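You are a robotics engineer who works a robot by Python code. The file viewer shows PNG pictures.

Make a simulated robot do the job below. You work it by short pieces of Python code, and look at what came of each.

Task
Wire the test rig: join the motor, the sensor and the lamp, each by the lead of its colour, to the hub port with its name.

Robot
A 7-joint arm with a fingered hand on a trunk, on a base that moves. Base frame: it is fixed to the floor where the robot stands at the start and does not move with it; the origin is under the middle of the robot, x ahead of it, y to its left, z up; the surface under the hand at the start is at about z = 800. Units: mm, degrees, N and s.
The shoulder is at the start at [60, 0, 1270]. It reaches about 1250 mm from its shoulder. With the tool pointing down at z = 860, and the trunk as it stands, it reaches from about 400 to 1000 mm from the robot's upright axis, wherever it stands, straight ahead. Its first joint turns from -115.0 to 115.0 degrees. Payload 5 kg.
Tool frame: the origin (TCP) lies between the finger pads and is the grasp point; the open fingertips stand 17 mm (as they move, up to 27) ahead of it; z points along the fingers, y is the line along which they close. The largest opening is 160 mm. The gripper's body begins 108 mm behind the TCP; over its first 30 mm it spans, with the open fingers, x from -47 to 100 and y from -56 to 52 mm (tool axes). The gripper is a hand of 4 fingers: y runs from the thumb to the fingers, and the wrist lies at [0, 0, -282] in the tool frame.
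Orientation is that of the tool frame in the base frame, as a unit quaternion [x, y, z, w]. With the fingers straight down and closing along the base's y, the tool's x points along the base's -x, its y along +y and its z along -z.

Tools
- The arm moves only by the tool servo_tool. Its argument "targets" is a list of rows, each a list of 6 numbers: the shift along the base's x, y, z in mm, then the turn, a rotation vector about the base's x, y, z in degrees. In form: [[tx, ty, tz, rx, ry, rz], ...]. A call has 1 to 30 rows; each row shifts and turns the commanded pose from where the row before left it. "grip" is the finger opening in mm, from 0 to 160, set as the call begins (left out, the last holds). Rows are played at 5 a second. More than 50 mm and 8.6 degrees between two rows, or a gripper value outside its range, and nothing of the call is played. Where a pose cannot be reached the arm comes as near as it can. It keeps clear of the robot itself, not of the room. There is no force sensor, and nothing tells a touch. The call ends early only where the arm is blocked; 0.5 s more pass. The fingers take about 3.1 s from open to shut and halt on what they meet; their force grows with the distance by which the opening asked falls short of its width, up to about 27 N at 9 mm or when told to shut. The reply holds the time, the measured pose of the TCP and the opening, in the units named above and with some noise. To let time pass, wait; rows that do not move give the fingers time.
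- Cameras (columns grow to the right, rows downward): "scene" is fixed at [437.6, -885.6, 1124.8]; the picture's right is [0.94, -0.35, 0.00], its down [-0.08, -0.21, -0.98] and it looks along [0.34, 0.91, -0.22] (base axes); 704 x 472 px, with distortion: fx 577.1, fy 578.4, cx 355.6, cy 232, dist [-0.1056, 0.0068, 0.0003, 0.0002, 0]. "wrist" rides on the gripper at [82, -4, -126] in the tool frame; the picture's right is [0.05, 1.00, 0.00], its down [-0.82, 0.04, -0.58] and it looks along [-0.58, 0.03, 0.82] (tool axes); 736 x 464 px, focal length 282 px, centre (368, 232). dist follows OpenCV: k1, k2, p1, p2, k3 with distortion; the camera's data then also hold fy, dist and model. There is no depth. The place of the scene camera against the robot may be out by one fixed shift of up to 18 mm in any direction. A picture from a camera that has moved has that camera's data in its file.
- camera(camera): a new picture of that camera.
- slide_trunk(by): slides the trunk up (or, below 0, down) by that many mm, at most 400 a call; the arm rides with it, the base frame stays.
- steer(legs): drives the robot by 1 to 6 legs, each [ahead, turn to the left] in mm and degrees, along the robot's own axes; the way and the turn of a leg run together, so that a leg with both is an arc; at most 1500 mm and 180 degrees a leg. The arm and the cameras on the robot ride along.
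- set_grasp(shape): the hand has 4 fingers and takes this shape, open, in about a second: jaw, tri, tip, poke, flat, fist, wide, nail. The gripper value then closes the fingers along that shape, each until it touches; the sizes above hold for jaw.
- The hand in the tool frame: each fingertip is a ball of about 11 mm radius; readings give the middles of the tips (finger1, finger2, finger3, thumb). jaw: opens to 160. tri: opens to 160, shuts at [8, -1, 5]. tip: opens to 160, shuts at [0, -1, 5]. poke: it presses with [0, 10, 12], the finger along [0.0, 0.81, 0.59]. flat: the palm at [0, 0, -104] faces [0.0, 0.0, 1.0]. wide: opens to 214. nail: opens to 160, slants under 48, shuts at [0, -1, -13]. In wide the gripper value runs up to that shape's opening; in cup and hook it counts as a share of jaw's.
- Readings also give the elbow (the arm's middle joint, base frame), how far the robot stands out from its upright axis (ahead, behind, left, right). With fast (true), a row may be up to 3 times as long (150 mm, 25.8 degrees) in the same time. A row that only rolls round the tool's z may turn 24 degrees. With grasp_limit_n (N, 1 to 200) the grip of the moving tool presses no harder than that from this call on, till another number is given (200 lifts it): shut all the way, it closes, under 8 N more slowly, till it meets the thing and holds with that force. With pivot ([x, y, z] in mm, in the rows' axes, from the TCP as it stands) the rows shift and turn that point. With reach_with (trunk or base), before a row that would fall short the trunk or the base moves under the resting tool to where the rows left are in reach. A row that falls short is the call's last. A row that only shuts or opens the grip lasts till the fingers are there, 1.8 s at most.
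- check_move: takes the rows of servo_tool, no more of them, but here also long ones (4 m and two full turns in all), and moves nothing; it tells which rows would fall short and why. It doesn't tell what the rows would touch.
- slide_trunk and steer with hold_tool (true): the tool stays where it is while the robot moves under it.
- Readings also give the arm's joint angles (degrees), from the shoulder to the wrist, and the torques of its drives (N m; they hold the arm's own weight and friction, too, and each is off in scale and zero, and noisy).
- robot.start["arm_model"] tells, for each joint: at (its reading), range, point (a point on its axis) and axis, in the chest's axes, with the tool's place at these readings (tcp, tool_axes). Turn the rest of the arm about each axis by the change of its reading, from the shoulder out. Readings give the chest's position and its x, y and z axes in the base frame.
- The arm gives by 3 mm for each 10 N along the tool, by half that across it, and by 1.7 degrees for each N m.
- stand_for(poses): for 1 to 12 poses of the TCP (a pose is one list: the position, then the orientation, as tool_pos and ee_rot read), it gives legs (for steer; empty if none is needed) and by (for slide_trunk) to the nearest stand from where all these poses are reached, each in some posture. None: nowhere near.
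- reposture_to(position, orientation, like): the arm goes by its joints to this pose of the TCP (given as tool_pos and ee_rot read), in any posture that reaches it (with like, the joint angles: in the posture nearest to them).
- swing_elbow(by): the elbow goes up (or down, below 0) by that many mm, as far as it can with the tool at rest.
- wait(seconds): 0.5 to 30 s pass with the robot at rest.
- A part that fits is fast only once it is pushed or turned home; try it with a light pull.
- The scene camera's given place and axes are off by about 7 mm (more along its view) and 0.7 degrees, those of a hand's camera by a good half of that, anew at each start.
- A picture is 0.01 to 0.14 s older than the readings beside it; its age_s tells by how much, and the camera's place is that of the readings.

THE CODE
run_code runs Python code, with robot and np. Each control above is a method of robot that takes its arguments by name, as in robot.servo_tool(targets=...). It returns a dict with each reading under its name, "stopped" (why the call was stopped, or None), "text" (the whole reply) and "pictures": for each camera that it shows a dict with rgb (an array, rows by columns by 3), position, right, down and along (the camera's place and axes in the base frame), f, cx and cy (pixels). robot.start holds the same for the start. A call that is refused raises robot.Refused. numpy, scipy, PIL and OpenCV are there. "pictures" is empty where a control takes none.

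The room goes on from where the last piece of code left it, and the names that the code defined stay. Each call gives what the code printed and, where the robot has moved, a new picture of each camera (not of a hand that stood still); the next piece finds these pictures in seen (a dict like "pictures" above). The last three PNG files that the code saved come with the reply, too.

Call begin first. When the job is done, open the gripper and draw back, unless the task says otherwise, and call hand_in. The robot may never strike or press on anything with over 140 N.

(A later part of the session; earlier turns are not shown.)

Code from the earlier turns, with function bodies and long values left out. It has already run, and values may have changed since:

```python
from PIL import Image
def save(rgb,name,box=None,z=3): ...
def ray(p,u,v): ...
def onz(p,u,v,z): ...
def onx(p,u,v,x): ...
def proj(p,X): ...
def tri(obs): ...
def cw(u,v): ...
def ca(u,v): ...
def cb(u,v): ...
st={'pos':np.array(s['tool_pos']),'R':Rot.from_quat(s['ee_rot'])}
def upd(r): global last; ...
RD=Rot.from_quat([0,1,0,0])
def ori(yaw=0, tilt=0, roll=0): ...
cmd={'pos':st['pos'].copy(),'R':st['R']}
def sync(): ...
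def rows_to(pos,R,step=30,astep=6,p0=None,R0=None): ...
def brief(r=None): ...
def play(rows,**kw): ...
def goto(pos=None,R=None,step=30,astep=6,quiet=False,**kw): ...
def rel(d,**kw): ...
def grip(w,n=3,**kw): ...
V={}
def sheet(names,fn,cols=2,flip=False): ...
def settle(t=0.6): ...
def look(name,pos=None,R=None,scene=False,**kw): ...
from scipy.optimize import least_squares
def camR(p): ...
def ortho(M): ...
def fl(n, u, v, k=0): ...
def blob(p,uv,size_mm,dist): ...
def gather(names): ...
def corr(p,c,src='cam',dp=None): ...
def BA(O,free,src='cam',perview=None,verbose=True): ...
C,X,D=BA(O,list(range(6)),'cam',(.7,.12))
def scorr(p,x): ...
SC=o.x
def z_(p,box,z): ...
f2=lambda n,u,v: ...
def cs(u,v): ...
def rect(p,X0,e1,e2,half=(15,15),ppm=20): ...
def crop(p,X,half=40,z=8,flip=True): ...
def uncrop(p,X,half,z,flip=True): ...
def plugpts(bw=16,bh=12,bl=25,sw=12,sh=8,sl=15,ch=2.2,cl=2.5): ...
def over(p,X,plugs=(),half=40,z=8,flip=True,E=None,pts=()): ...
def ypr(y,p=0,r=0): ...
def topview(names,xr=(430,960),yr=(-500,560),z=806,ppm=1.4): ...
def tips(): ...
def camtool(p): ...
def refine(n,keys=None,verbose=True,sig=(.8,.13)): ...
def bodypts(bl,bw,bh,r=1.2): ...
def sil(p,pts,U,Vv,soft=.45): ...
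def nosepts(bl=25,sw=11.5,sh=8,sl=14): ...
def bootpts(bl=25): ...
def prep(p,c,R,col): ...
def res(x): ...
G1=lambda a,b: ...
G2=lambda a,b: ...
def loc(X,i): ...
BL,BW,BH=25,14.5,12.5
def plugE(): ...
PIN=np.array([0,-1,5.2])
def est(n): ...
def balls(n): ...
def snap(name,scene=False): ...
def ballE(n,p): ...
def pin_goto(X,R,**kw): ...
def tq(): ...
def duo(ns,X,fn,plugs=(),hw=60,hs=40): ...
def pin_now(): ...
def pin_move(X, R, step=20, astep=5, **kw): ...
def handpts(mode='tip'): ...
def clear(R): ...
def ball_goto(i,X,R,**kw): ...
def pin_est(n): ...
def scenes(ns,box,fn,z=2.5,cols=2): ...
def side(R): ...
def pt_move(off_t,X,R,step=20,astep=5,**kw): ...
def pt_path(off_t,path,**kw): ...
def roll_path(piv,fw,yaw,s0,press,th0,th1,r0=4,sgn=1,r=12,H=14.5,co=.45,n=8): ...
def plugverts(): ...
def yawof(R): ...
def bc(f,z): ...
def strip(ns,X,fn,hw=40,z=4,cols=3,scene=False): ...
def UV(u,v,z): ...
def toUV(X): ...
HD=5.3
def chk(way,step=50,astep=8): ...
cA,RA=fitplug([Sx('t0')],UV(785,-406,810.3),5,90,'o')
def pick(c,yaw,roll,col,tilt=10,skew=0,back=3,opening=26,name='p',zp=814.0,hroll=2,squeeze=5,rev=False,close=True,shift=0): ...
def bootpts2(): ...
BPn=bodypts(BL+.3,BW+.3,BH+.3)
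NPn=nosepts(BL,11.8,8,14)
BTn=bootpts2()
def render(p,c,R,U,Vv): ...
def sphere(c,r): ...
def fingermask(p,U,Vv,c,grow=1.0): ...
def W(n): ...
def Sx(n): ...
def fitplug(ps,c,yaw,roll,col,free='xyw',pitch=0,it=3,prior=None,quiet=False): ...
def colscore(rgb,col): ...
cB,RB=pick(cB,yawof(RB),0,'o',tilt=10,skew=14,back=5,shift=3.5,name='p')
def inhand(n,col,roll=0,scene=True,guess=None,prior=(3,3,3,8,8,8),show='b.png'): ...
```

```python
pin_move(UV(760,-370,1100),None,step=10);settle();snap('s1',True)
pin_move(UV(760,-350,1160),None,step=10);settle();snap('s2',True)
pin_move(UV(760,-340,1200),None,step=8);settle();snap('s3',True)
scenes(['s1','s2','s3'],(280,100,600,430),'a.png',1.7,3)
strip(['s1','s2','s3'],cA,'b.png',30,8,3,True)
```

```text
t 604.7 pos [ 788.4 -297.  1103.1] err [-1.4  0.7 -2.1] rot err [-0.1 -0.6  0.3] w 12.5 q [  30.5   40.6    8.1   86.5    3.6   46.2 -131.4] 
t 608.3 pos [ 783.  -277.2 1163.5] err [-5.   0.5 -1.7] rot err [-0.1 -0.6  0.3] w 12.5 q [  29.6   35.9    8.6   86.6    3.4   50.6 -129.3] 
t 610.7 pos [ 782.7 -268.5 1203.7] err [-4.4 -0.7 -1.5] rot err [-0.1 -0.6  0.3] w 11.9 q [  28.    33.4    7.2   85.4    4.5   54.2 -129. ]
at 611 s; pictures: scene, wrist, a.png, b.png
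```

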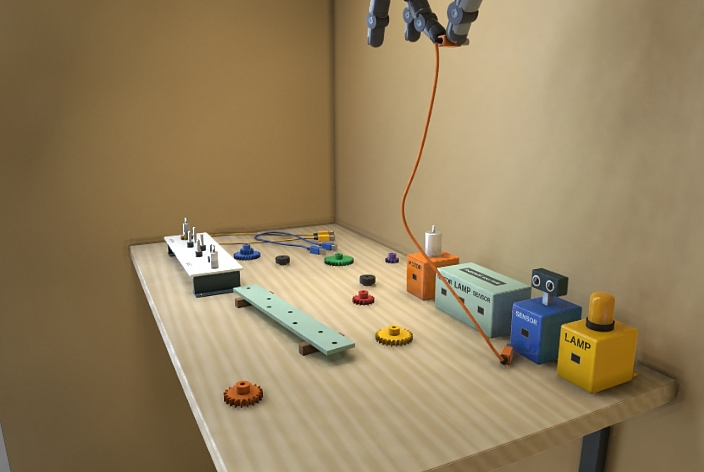

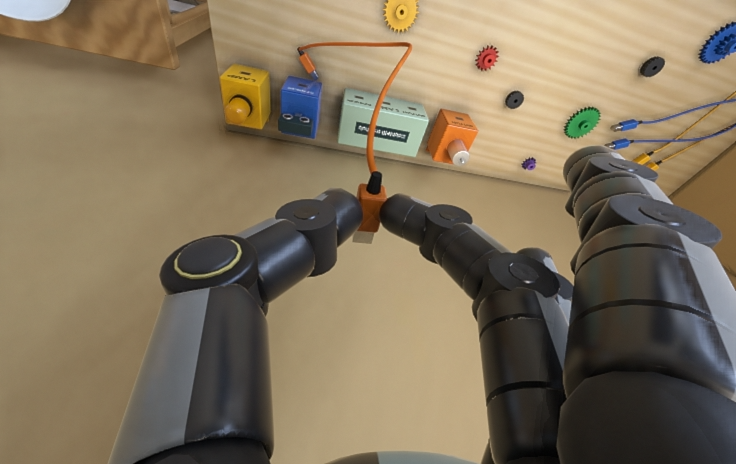

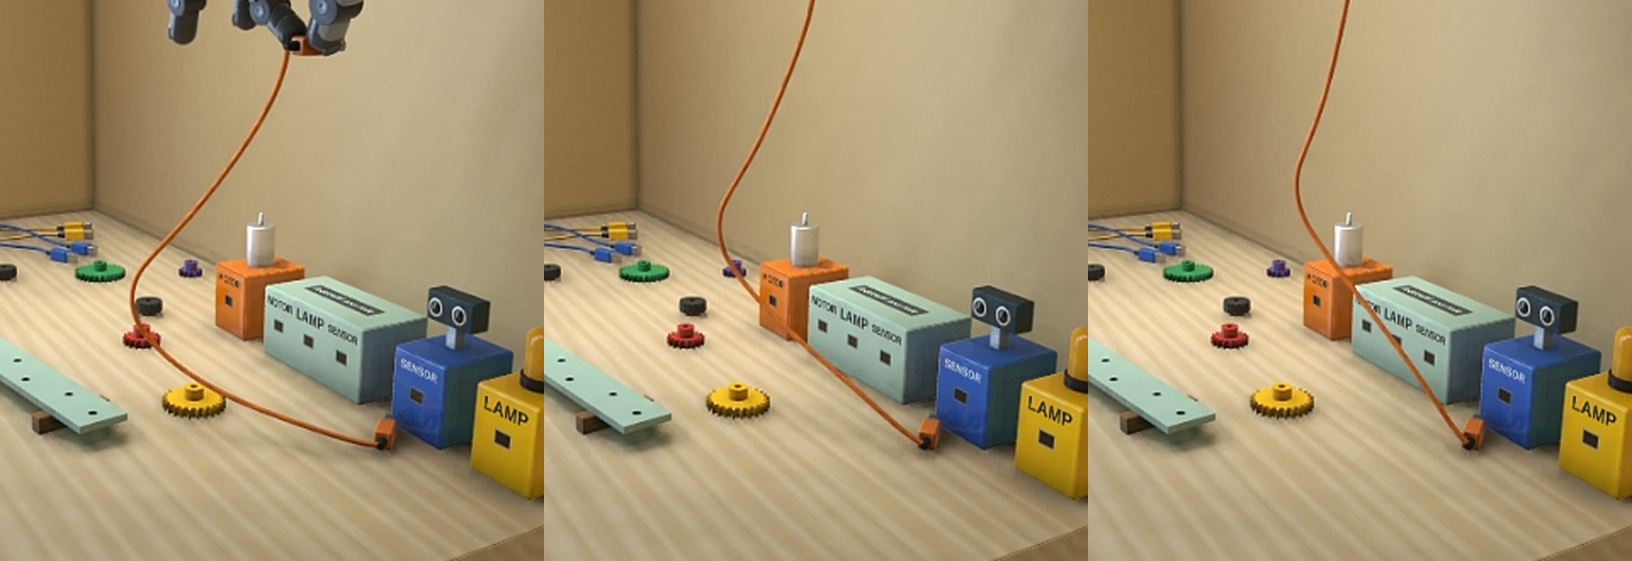

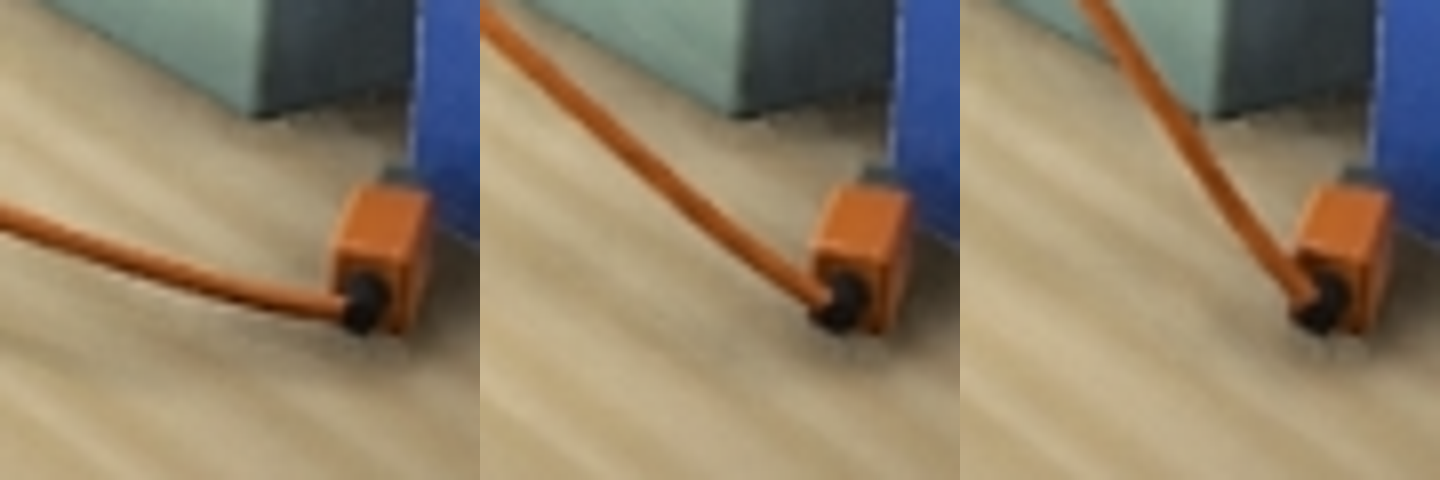

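```python
def cr(n,b,z): return np.array(Image.fromarray(V[n]['rgb']).crop(b).resize(((b[2]-b[0])*z,(b[3]-b[1])*z),Image.BICUBIC))
Image.fromarray(np.hstack([cr('s_s3',(400,10,500,110),5),cr('s_s1',(410,120,510,220),5),cr('s3',(270,10,370,110),5)])).save('a.png')
Image.fromarray(np.hstack([cr('s6',(300,80,440,260),4),cr('s3',(300,80,440,260),4),cr('f7',(300,80,440,260),4)])).save('b.png')
```

```text
at 611 s; pictures: a.png, b.png
```

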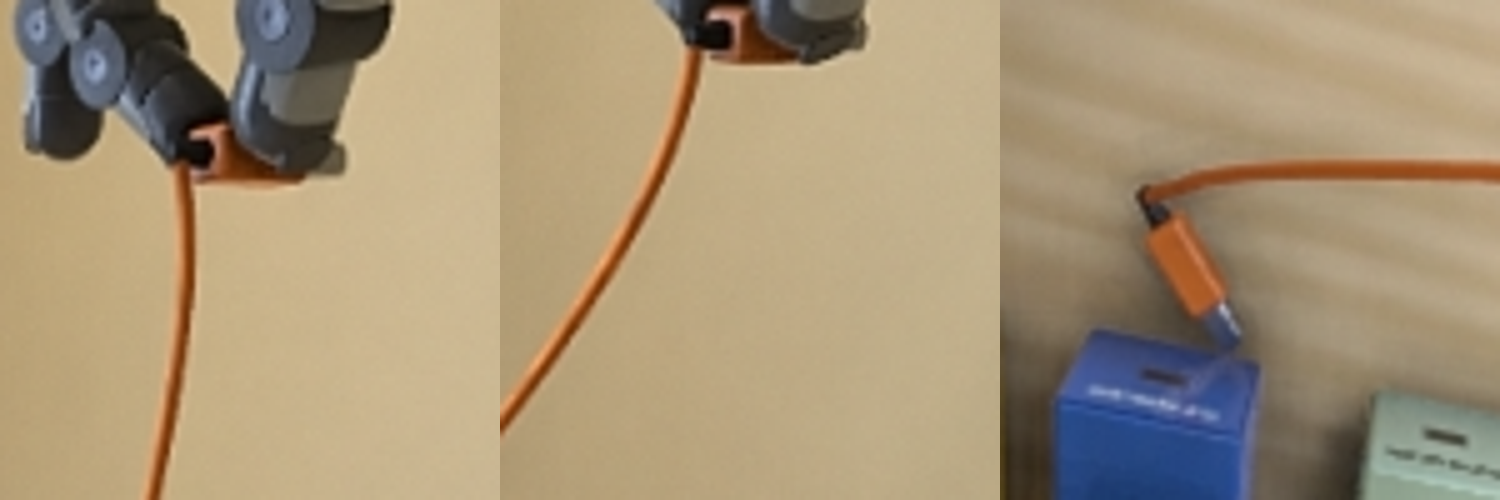

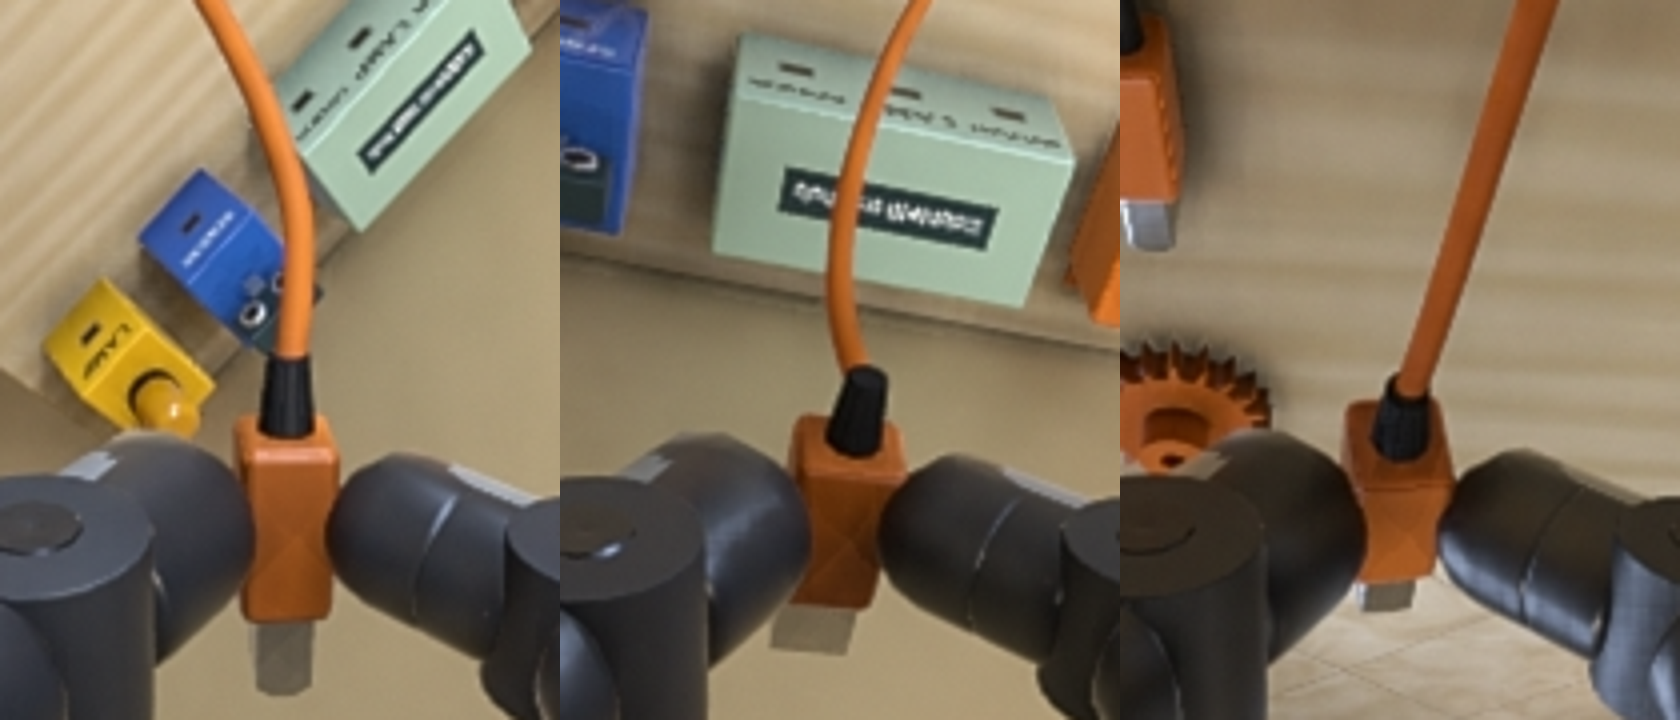

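```python
import inspect
print(PIN, cmd, st.keys() if isinstance(st,dict) else st)
snap('n0')
```

```text
[ 0.  -1.   5.2] {'pos': array([ 787.1, -267.8, 1205.2]), 'R': Rotation.from_matrix(array([[-1. , -0.2,  0.2],
                            [-0.2,  1. ,  0.1],
                            [-0.2,  0. , -1. ]]))} dict_keys(['pos', 'R'])
at 611 s; pictures: none, as the robot has not moved
```

```python
snap('n0',True)
save(Sx('n0')['rgb'],'a.png',z=2)
save(W('n0')['rgb'][::-1,::-1].copy(),'b.png',z=2)
```

```text
at 611 s; pictures: a.png, b.png
```

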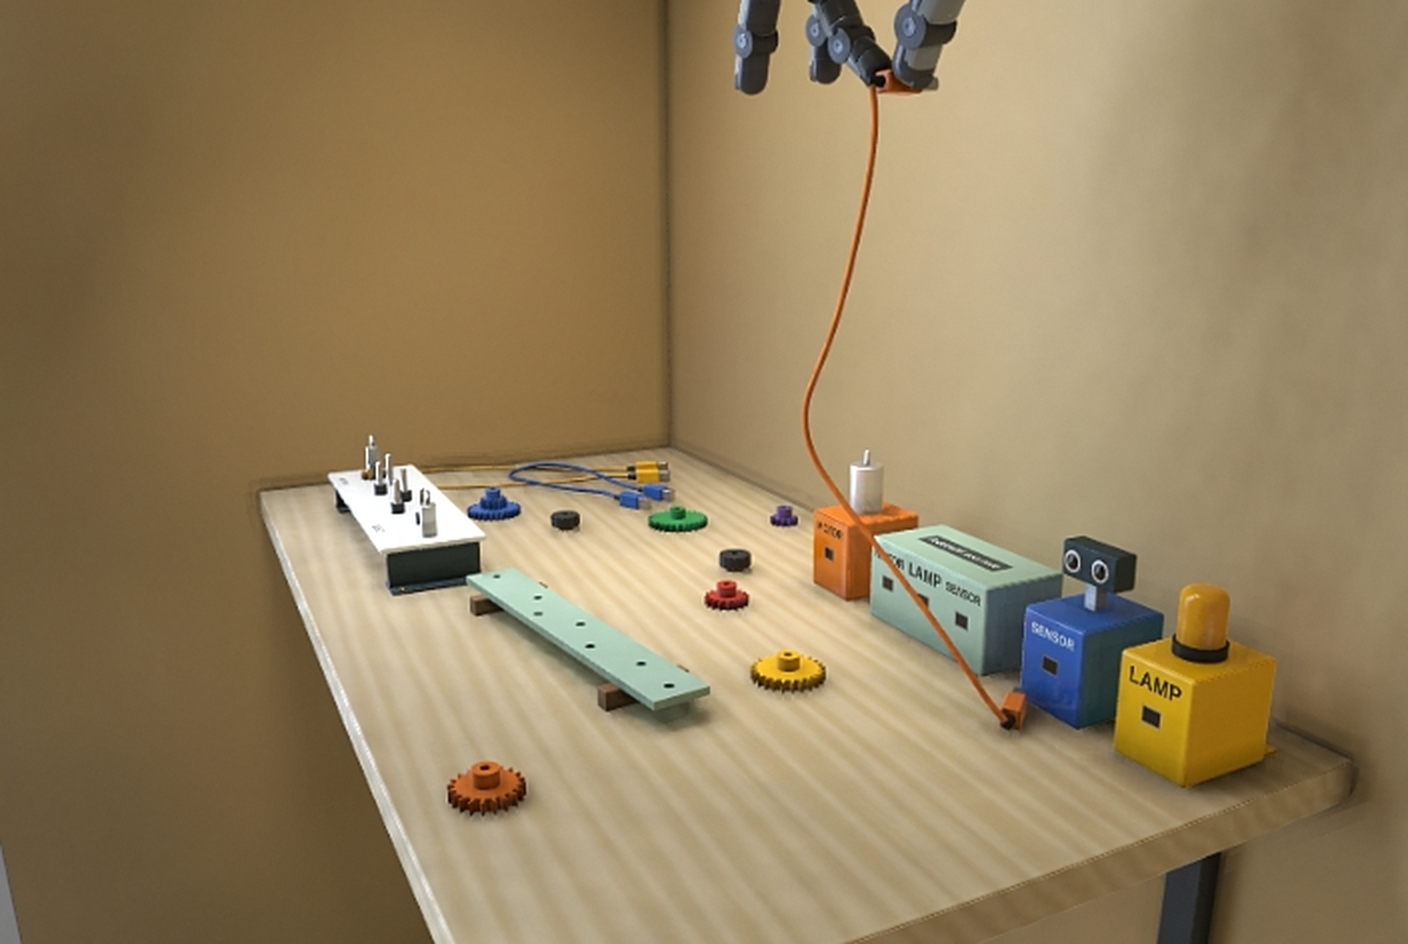

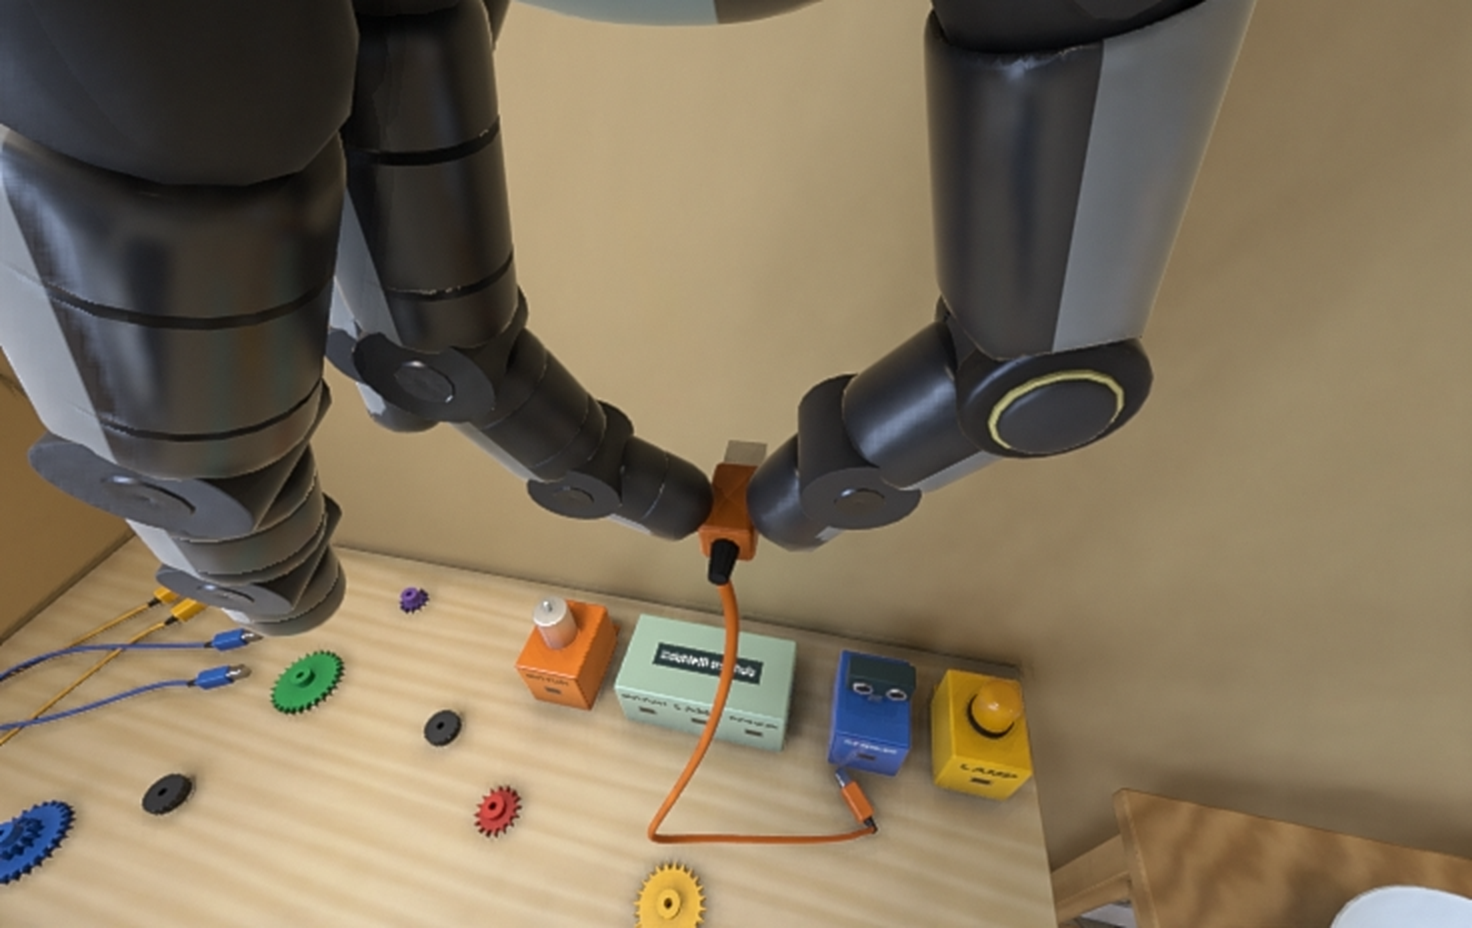

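```python
c,R=fitplug([W('n0'),Sx('n0')],UV(795,-410,810.3),50,90,'o')
print(chk([(UV(740,-420,1260),cmd['R']),(UV(700,-440,1340),cmd['R'])]))
pin_move(UV(745,-410,1235),None,step=12);settle(1);snap('n1',True)
pin_move(UV(735,-425,1265),None,step=6);settle(1);snap('n2',True)
pin_move(UV(730,-425,1290),None,step=6);settle(1);snap('n3',True)
scenes(['n0','n1','n2','n3'],(380,200,640,400),'a.png',z=2.6)
```

```text
fit [ 842.1 -342.3  810.3   46.4    0.    90. ] uv [ 806.9 -418.6  810.3] cost 13.3
every row is in reach
fingertips at the last pose, as now bent (base frame): [[680.0, -284.0, 1338.0], [730.0, -360.0, 1339.0], [738.0, -274.0, 1348.0], [738.0, -390.0, 1340.0]]
None
t 613.2 pos [ 775.8 -339.  1238.9] err [-2.8 -0.1 -1.3] rot err [-0.1 -0.6  0.3] w 12.3 q [  33.    34.7    7.4   78.6    4.7   60.5 -133.7] 
t 616.4 pos [ 766.5 -355.9 1270.2] err [-3.5 -1.2  0. ] rot err [-0.1 -0.6  0.3] w 12.4 q [  34.4   33.6    7.4   76.4    4.7   63.9 -134.6] 
t 620.1 pos [ 763.  -355.6 1292.9] err [-2.1 -0.4 -2.3] rot err [-0.1 -0.6  0.3] w 12.5 q [  34.7   32.5    7.6   75.4    4.7   66.1 -134.5]
at 621 s; pictures: scene, wrist, a.png
```

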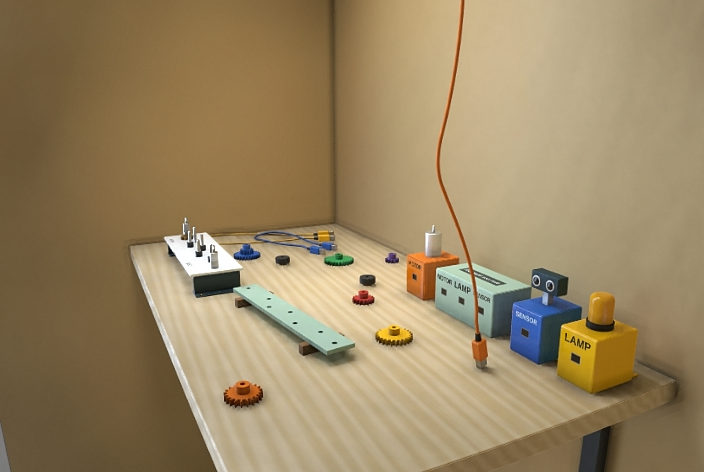

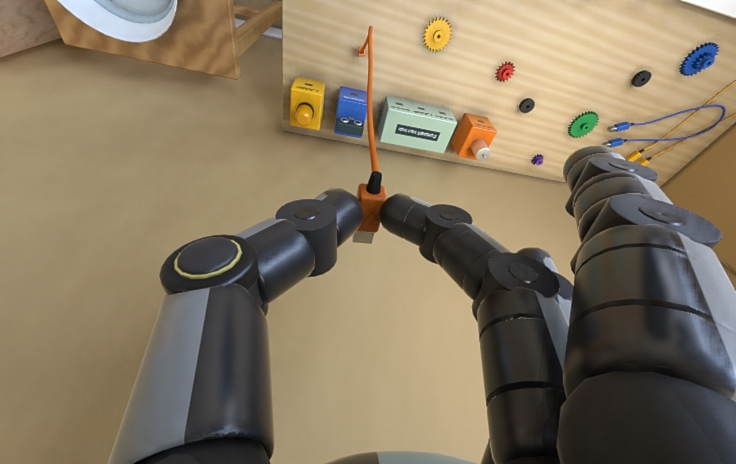

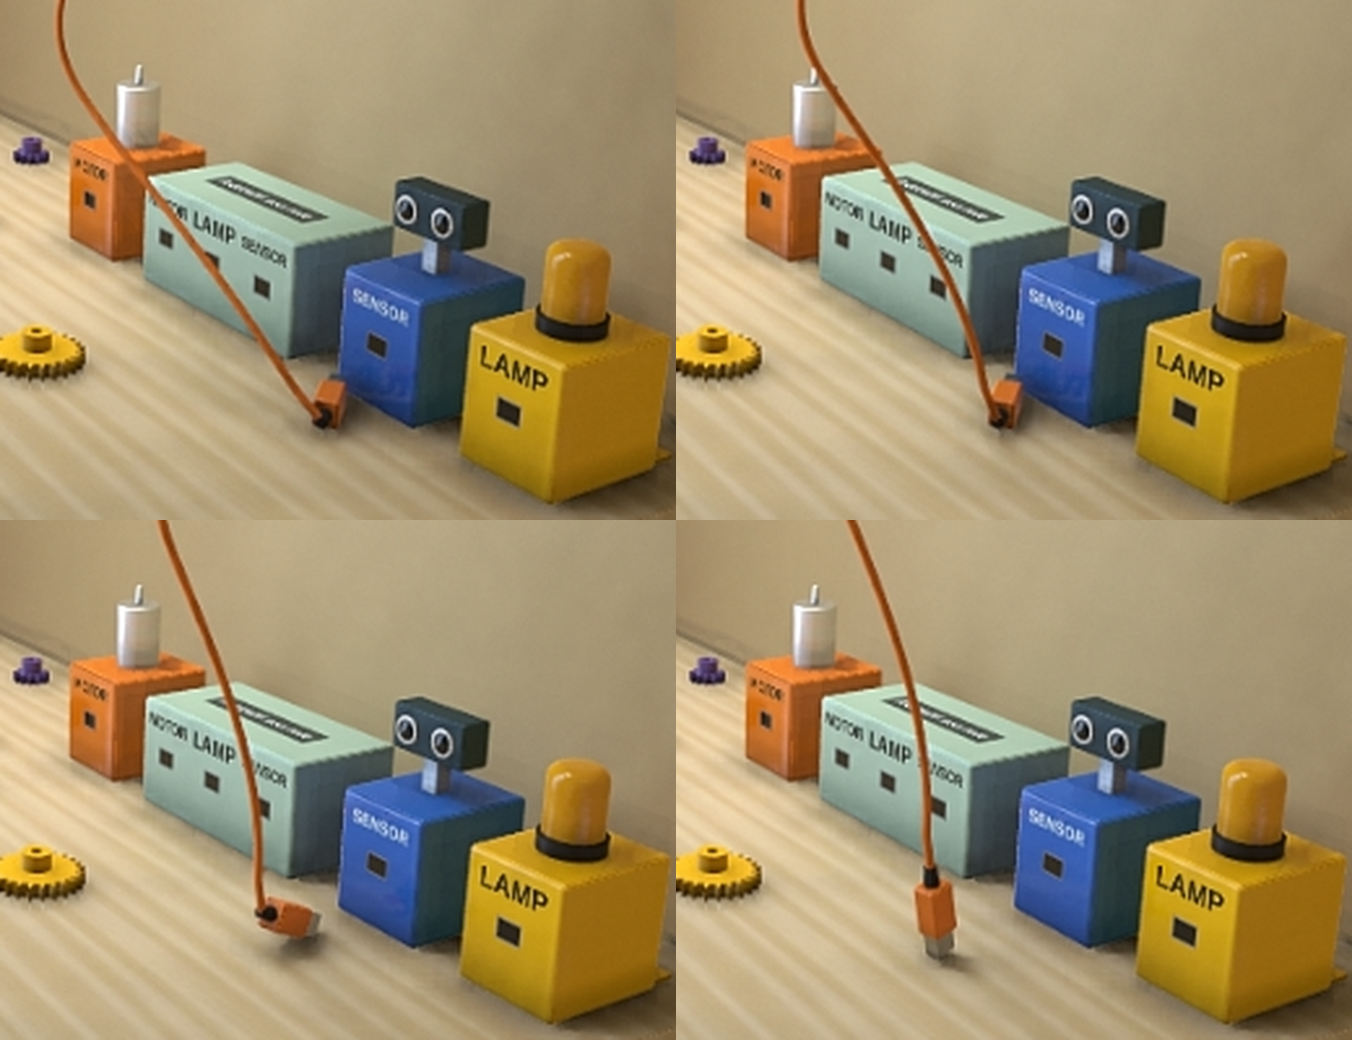

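```python
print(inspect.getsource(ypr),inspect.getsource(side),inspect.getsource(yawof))
X=tri([(Sx('n3'),482,358),(W('n3'),362,50)]) if 0 else None
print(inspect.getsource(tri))
x0=onz(Sx('n3'),481.5,369,803);print(x0,toUV(x0))
duo(['n2','n3'],x0+[0,0,22],'a.png',hw=24,hs=30)
```

```text
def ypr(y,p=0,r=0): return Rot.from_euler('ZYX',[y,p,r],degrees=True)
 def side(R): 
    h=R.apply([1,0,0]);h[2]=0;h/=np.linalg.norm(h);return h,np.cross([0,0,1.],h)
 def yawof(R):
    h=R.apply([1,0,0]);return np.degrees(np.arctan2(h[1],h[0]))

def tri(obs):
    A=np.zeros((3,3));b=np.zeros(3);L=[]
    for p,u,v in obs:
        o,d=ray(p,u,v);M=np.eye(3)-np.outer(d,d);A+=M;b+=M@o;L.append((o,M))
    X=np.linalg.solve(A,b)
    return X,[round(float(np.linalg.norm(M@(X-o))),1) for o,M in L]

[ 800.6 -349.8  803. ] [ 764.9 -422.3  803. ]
at 621 s; pictures: a.png
```

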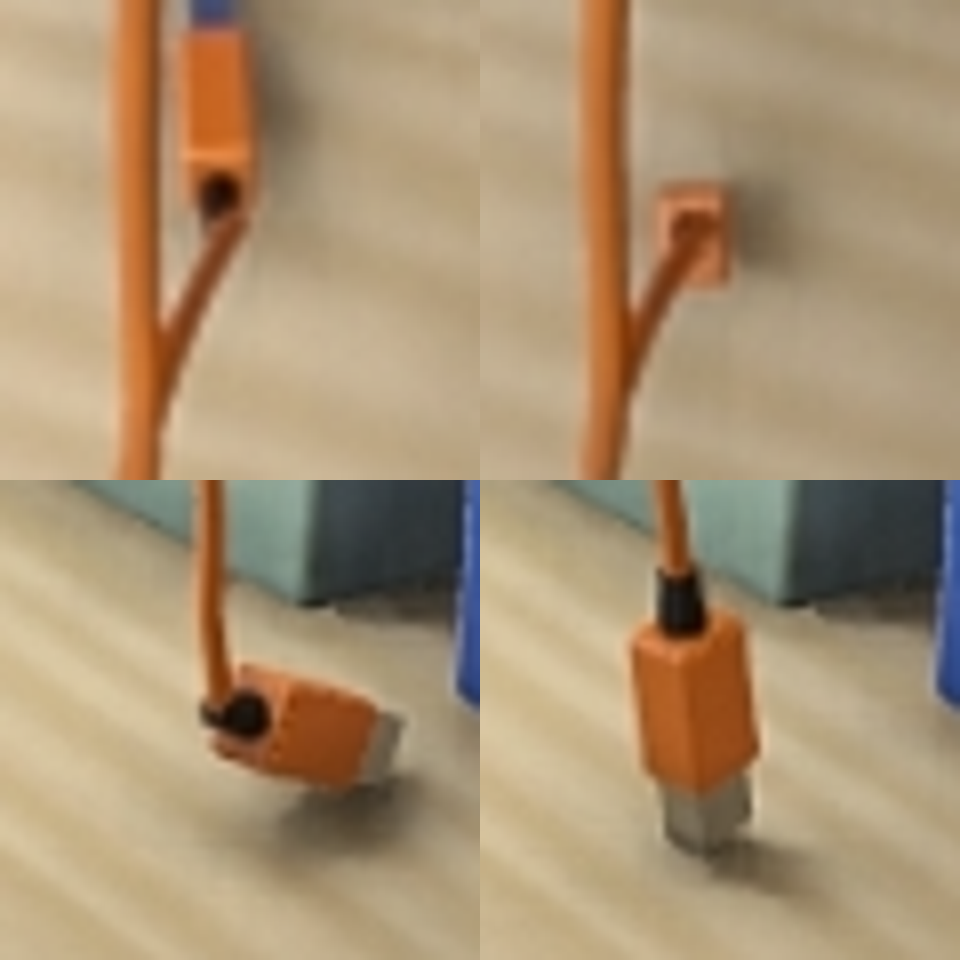

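```python
pin_move(UV(730,-425,1308),None,step=5)
pin_move(UV(680,-480,1308),None,step=6);settle(2);snap('n4',True)
settle(.6);snap('n5',True)
save(Sx('n5')['rgb'],'b.png',(380,260,600,440),5)
save(W('n5')['rgb'][::-1,::-1].copy(),'a.png',(320,360,440,464),8)
```

```text
t 622.6 pos [ 762.1 -356.8 1311. ] err [-3.  -1.6 -2.2] rot err [-0.1 -0.6  0.3] w 12.3 q [  34.7   32.     7.6   73.7    4.6   68.1 -134.3] 
t 626.0 pos [ 717.7 -417.  1311. ] err [-2.6 -2.4 -2.2] rot err [ 0.  -0.4  0.3] w 12.3 q [  40.3   31.4    7.5   74.8    5.5   68.5 -140.3]
at 630 s; pictures: scene, wrist, b.png, a.png
```

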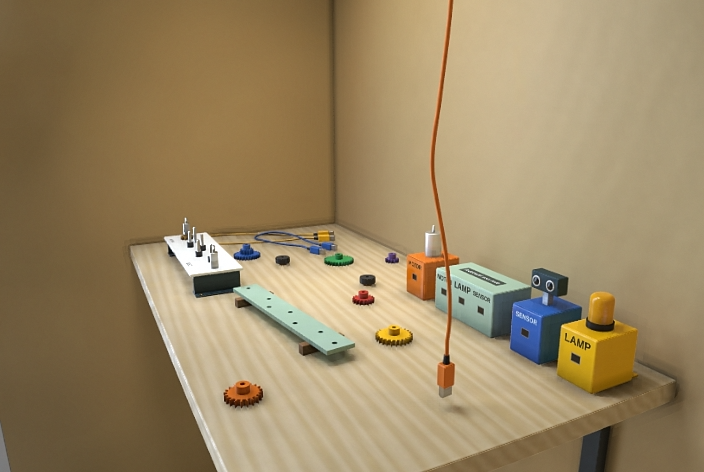

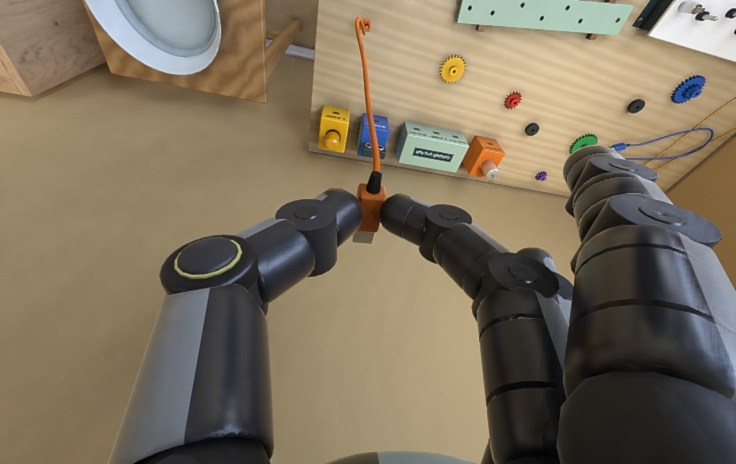

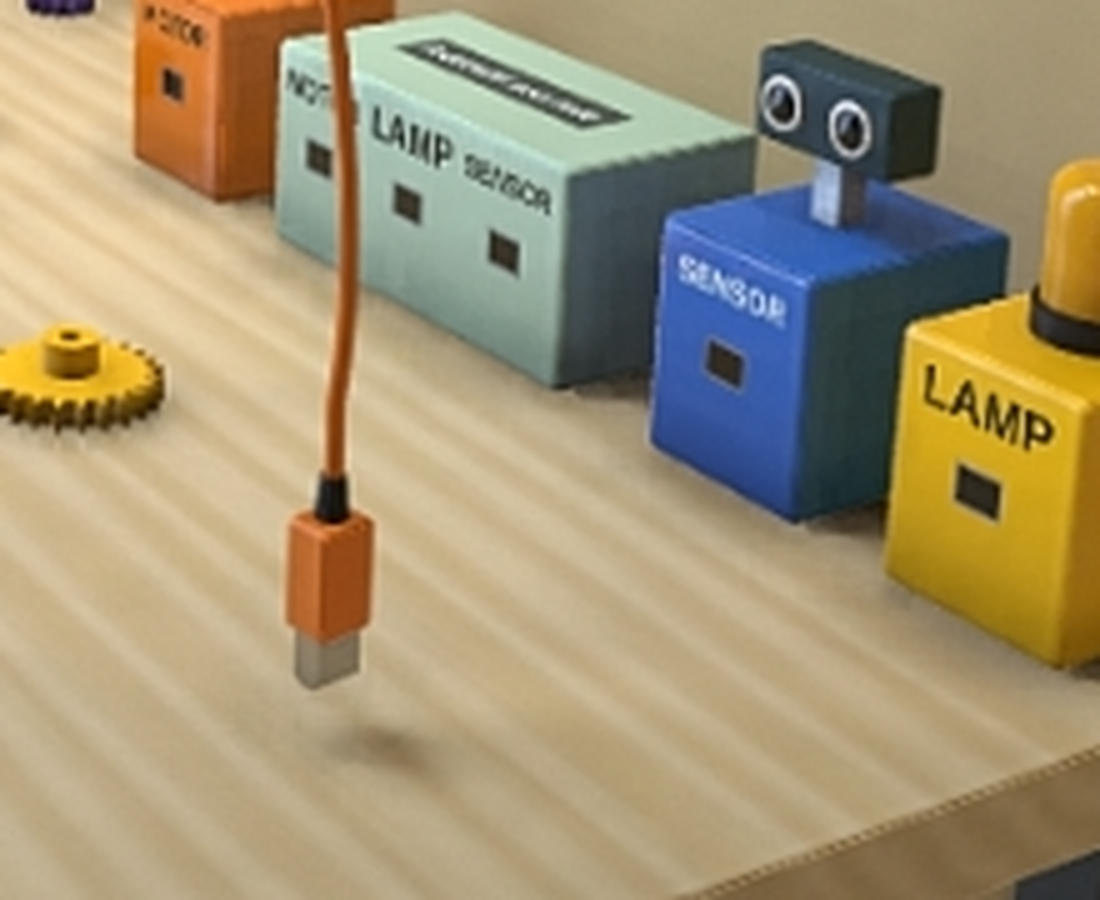

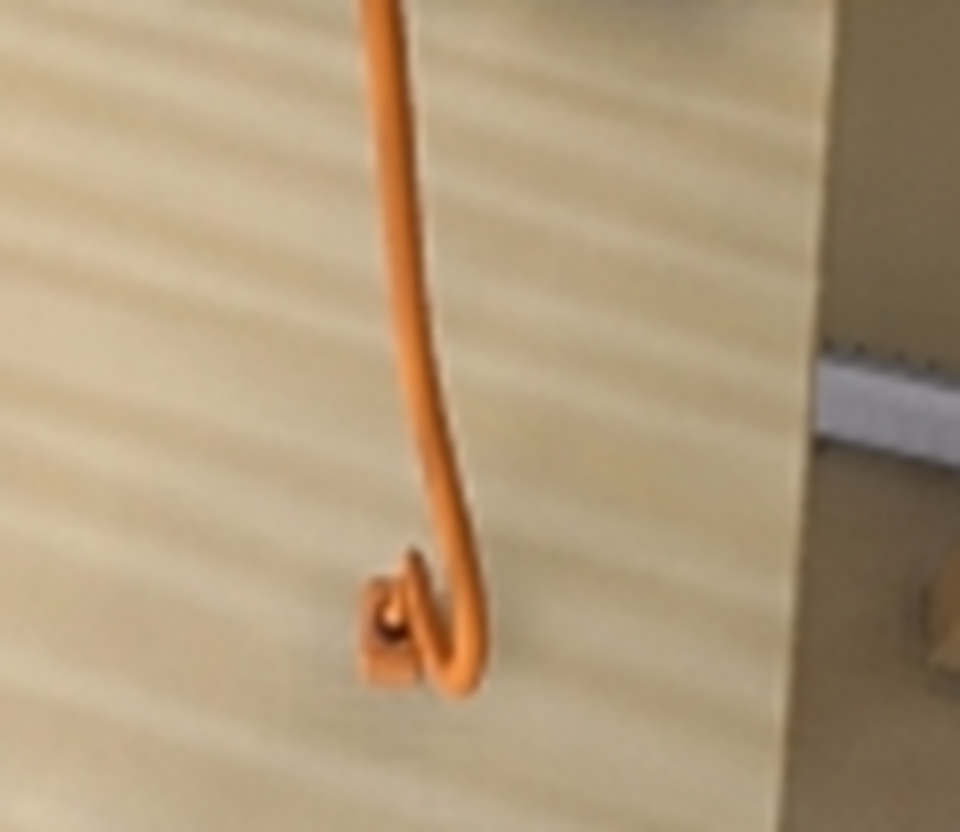

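```python
d=np.array([np.cos(np.radians(100)),np.sin(np.radians(100)),0])
X0=pin_now()
pin_move(X0+[0,0,-13],None,step=4);settle();snap('n6',True)
pin_move(X0+d*35+[0,0,-22],None,step=5);settle();snap('n7',True)
pin_move(X0+d*75+[0,0,-50],None,step=6);settle();snap('n8',True)
pin_move(X0+d*110+[0,0,-85],None,step=8);settle();snap('n9',True)
scenes(['n6','n7','n8','n9'],(380,330,500,430),'a.png',z=5)
```

```text
t 631.2 pos [ 717.4 -416.5 1299.6] err [-2.9 -1.9 -0.6] rot err [-0.1 -0.4  0.3] w 12.3 q [  40.4   31.7    7.5   75.8    5.4   67.2 -140.4] 
t 634.1 pos [ 711.6 -381.5 1289.4] err [-2.7 -1.4 -1.8] rot err [-0.1 -0.4  0.3] w 12.3 q [  39.    29.     8.    81.5    5.4   64.  -138.7] 
t 637.3 pos [ 702.9 -340.1 1262.9] err [-4.4  0.6 -0.3] rot err [-0.1 -0.6  0.3] w 12.3 q [  37.4   26.8    8.6   88.7    5.4   58.6 -136.9] 
t 639.8 pos [ 698.2 -307.2 1226.7] err [-3.  -0.9 -1.5] rot err [-0.1 -0.6  0.3] w 12.3 q [  35.9   26.1    9.2   94.6    5.3   53.2 -135.2]
at 640 s; pictures: scene, wrist, a.png
```

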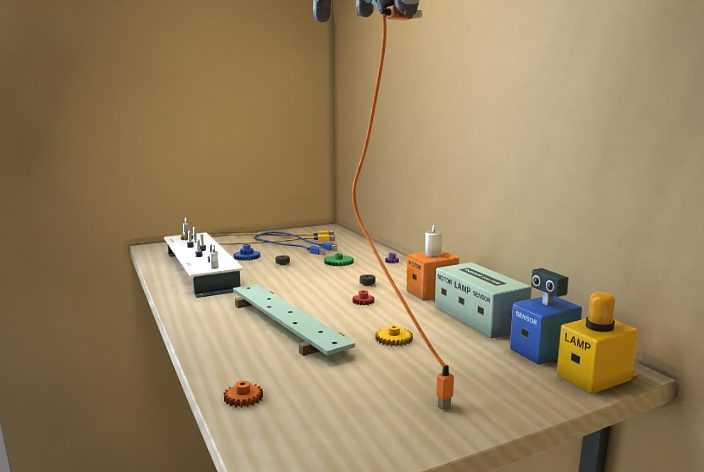

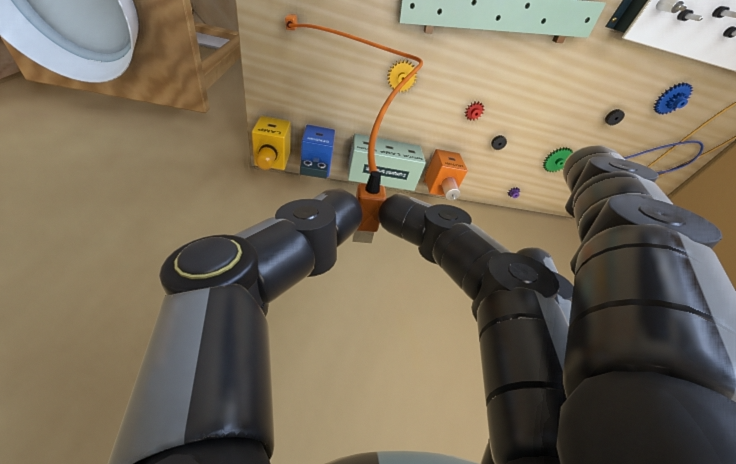

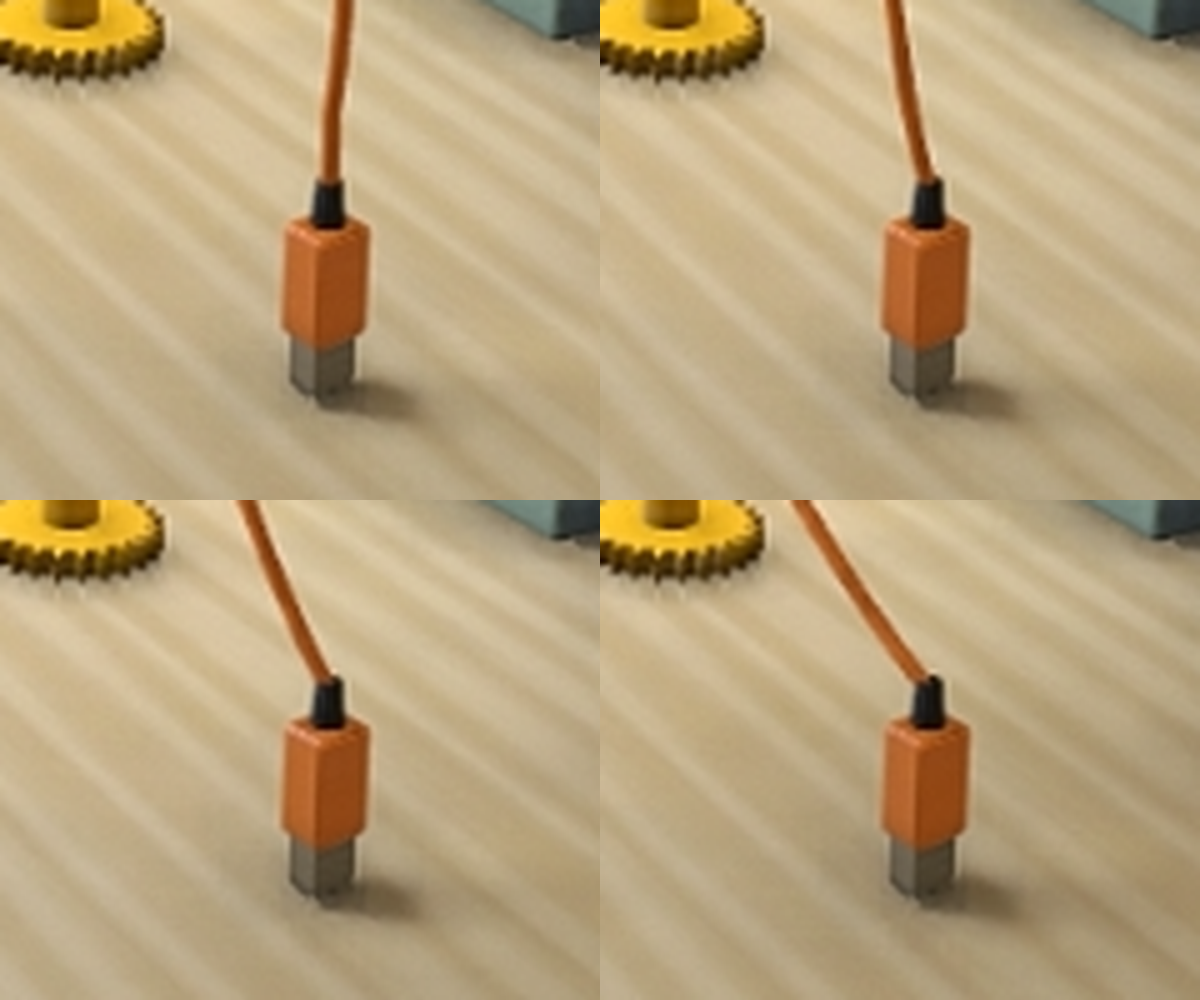

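```python
X1=pin_now()
pin_move(X1+d*40,None,step=5);settle();snap('n10',True)
pin_move(X1+d*80,None,step=5);settle();snap('n11',True)
scenes(['n10','n11'],(380,330,500,430),'a.png',z=5)
```

```text
t 642.6 pos [ 690.3 -266.1 1226.5] err [-4.   0.8 -1.7] rot err [-0.1 -0.6  0.3] w 12.3 q [  33.9   23.5    9.8   98.8    5.1   51.3 -132.4] 
t 645.6 pos [ 684.3 -227.2 1227.1] err [-3.   0.3 -1.1] rot err [-0.1 -0.6  0.3] w 12.3 q [  31.7   21.2   10.5  102.3    4.9   49.6 -129.5]
at 647 s; pictures: scene, wrist, a.png
```

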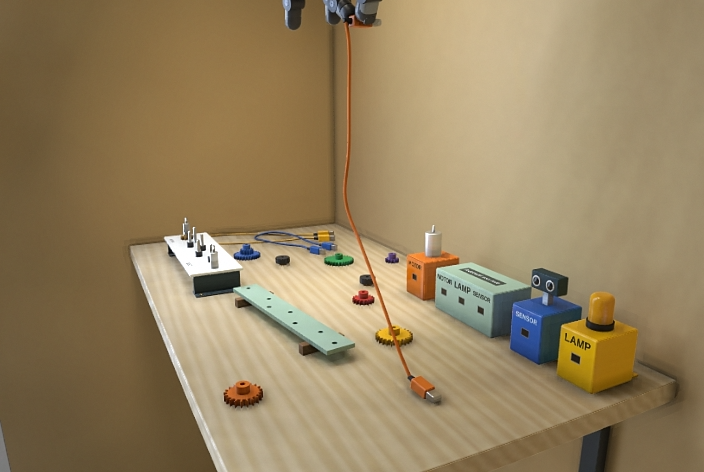

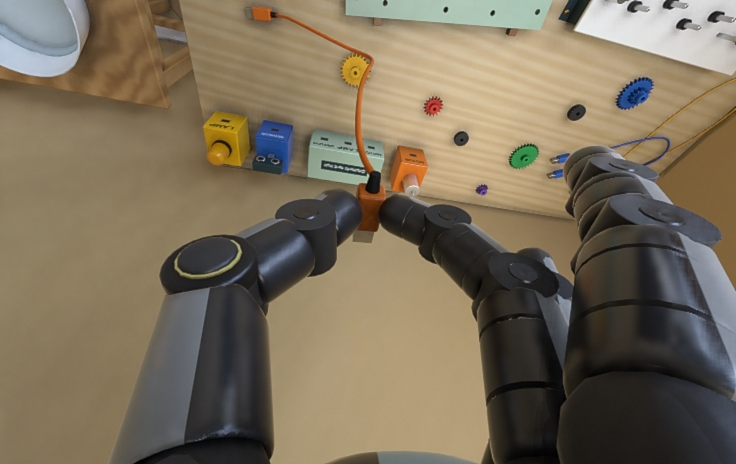

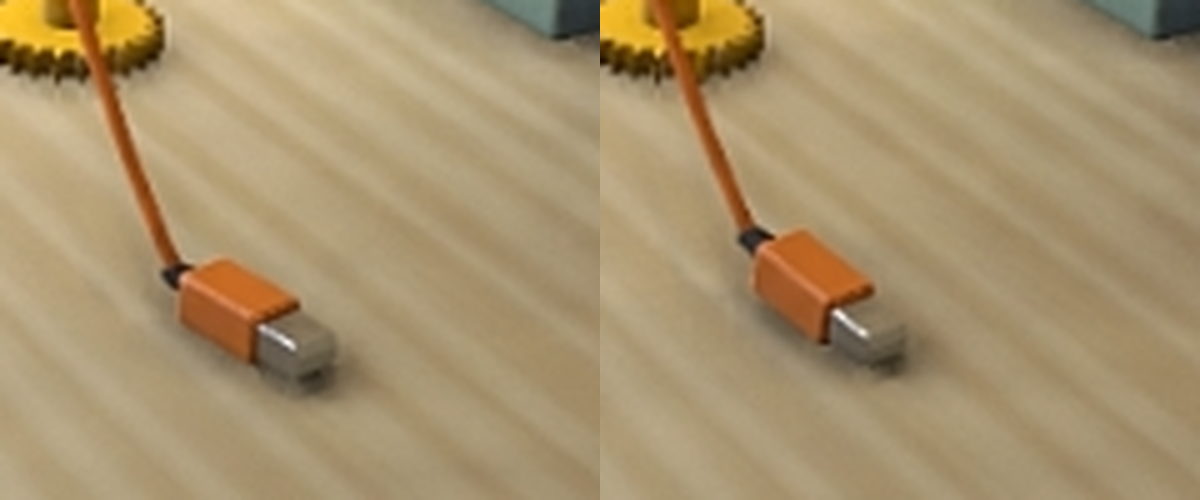

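```python
pin_move(UV(720,-250,1140),None,step=12);settle();snap('n12',True)
pin_move(UV(765,-190,1020),None,step=12);settle();snap('n13',True)
pin_move(UV(770,-156,900),None,step=12);settle();snap('n14',True)
scenes(['n11','n12','n13','n14'],(260,200,560,430),'a.png',z=2.3)
print(fitplug([Sx('n14')],onz(Sx('n14'),422,388,809.2),-80,0,'o'))
```

```text
t 648.7 pos [ 734.6 -181.5 1143.9] err [-4.3  0.4 -1.3] rot err [-0.1 -0.4  0.3] w 12.3 q [  24.9   29.3    9.2  101.2    3.6   42.1 -124. ] 
t 652.3 pos [ 773.8 -117.9 1024.4] err [-4.4  0.1 -0.8] rot err [-0.1 -0.4  0.3] w 12.3 q [  18.1   39.9    8.5  100.3    1.3   31.6 -117.3] 
t 655.6 pos [775.7 -84.6 904.4] err [-4.3 -0.9 -0.8] rot err [-0.1 -0.4  0.3] w 12.3 q [  14.3   50.1    7.2  100.2    1.    21.2 -115.3] 
fit [ 705.1 -373.4  809.2  -79.4    0.     0. ] uv [ 667.6 -436.9  809.2] cost 5.4
(array([ 705.1, -373.4,  809.2]), Rotation.from_matrix(array([[ 0.2,  1. ,  0. ],
                            [-1. ,  0.2, -0. ],
                            [-0. ,  0. ,  1. ]])))
at 656 s; pictures: scene, wrist, a.png
```

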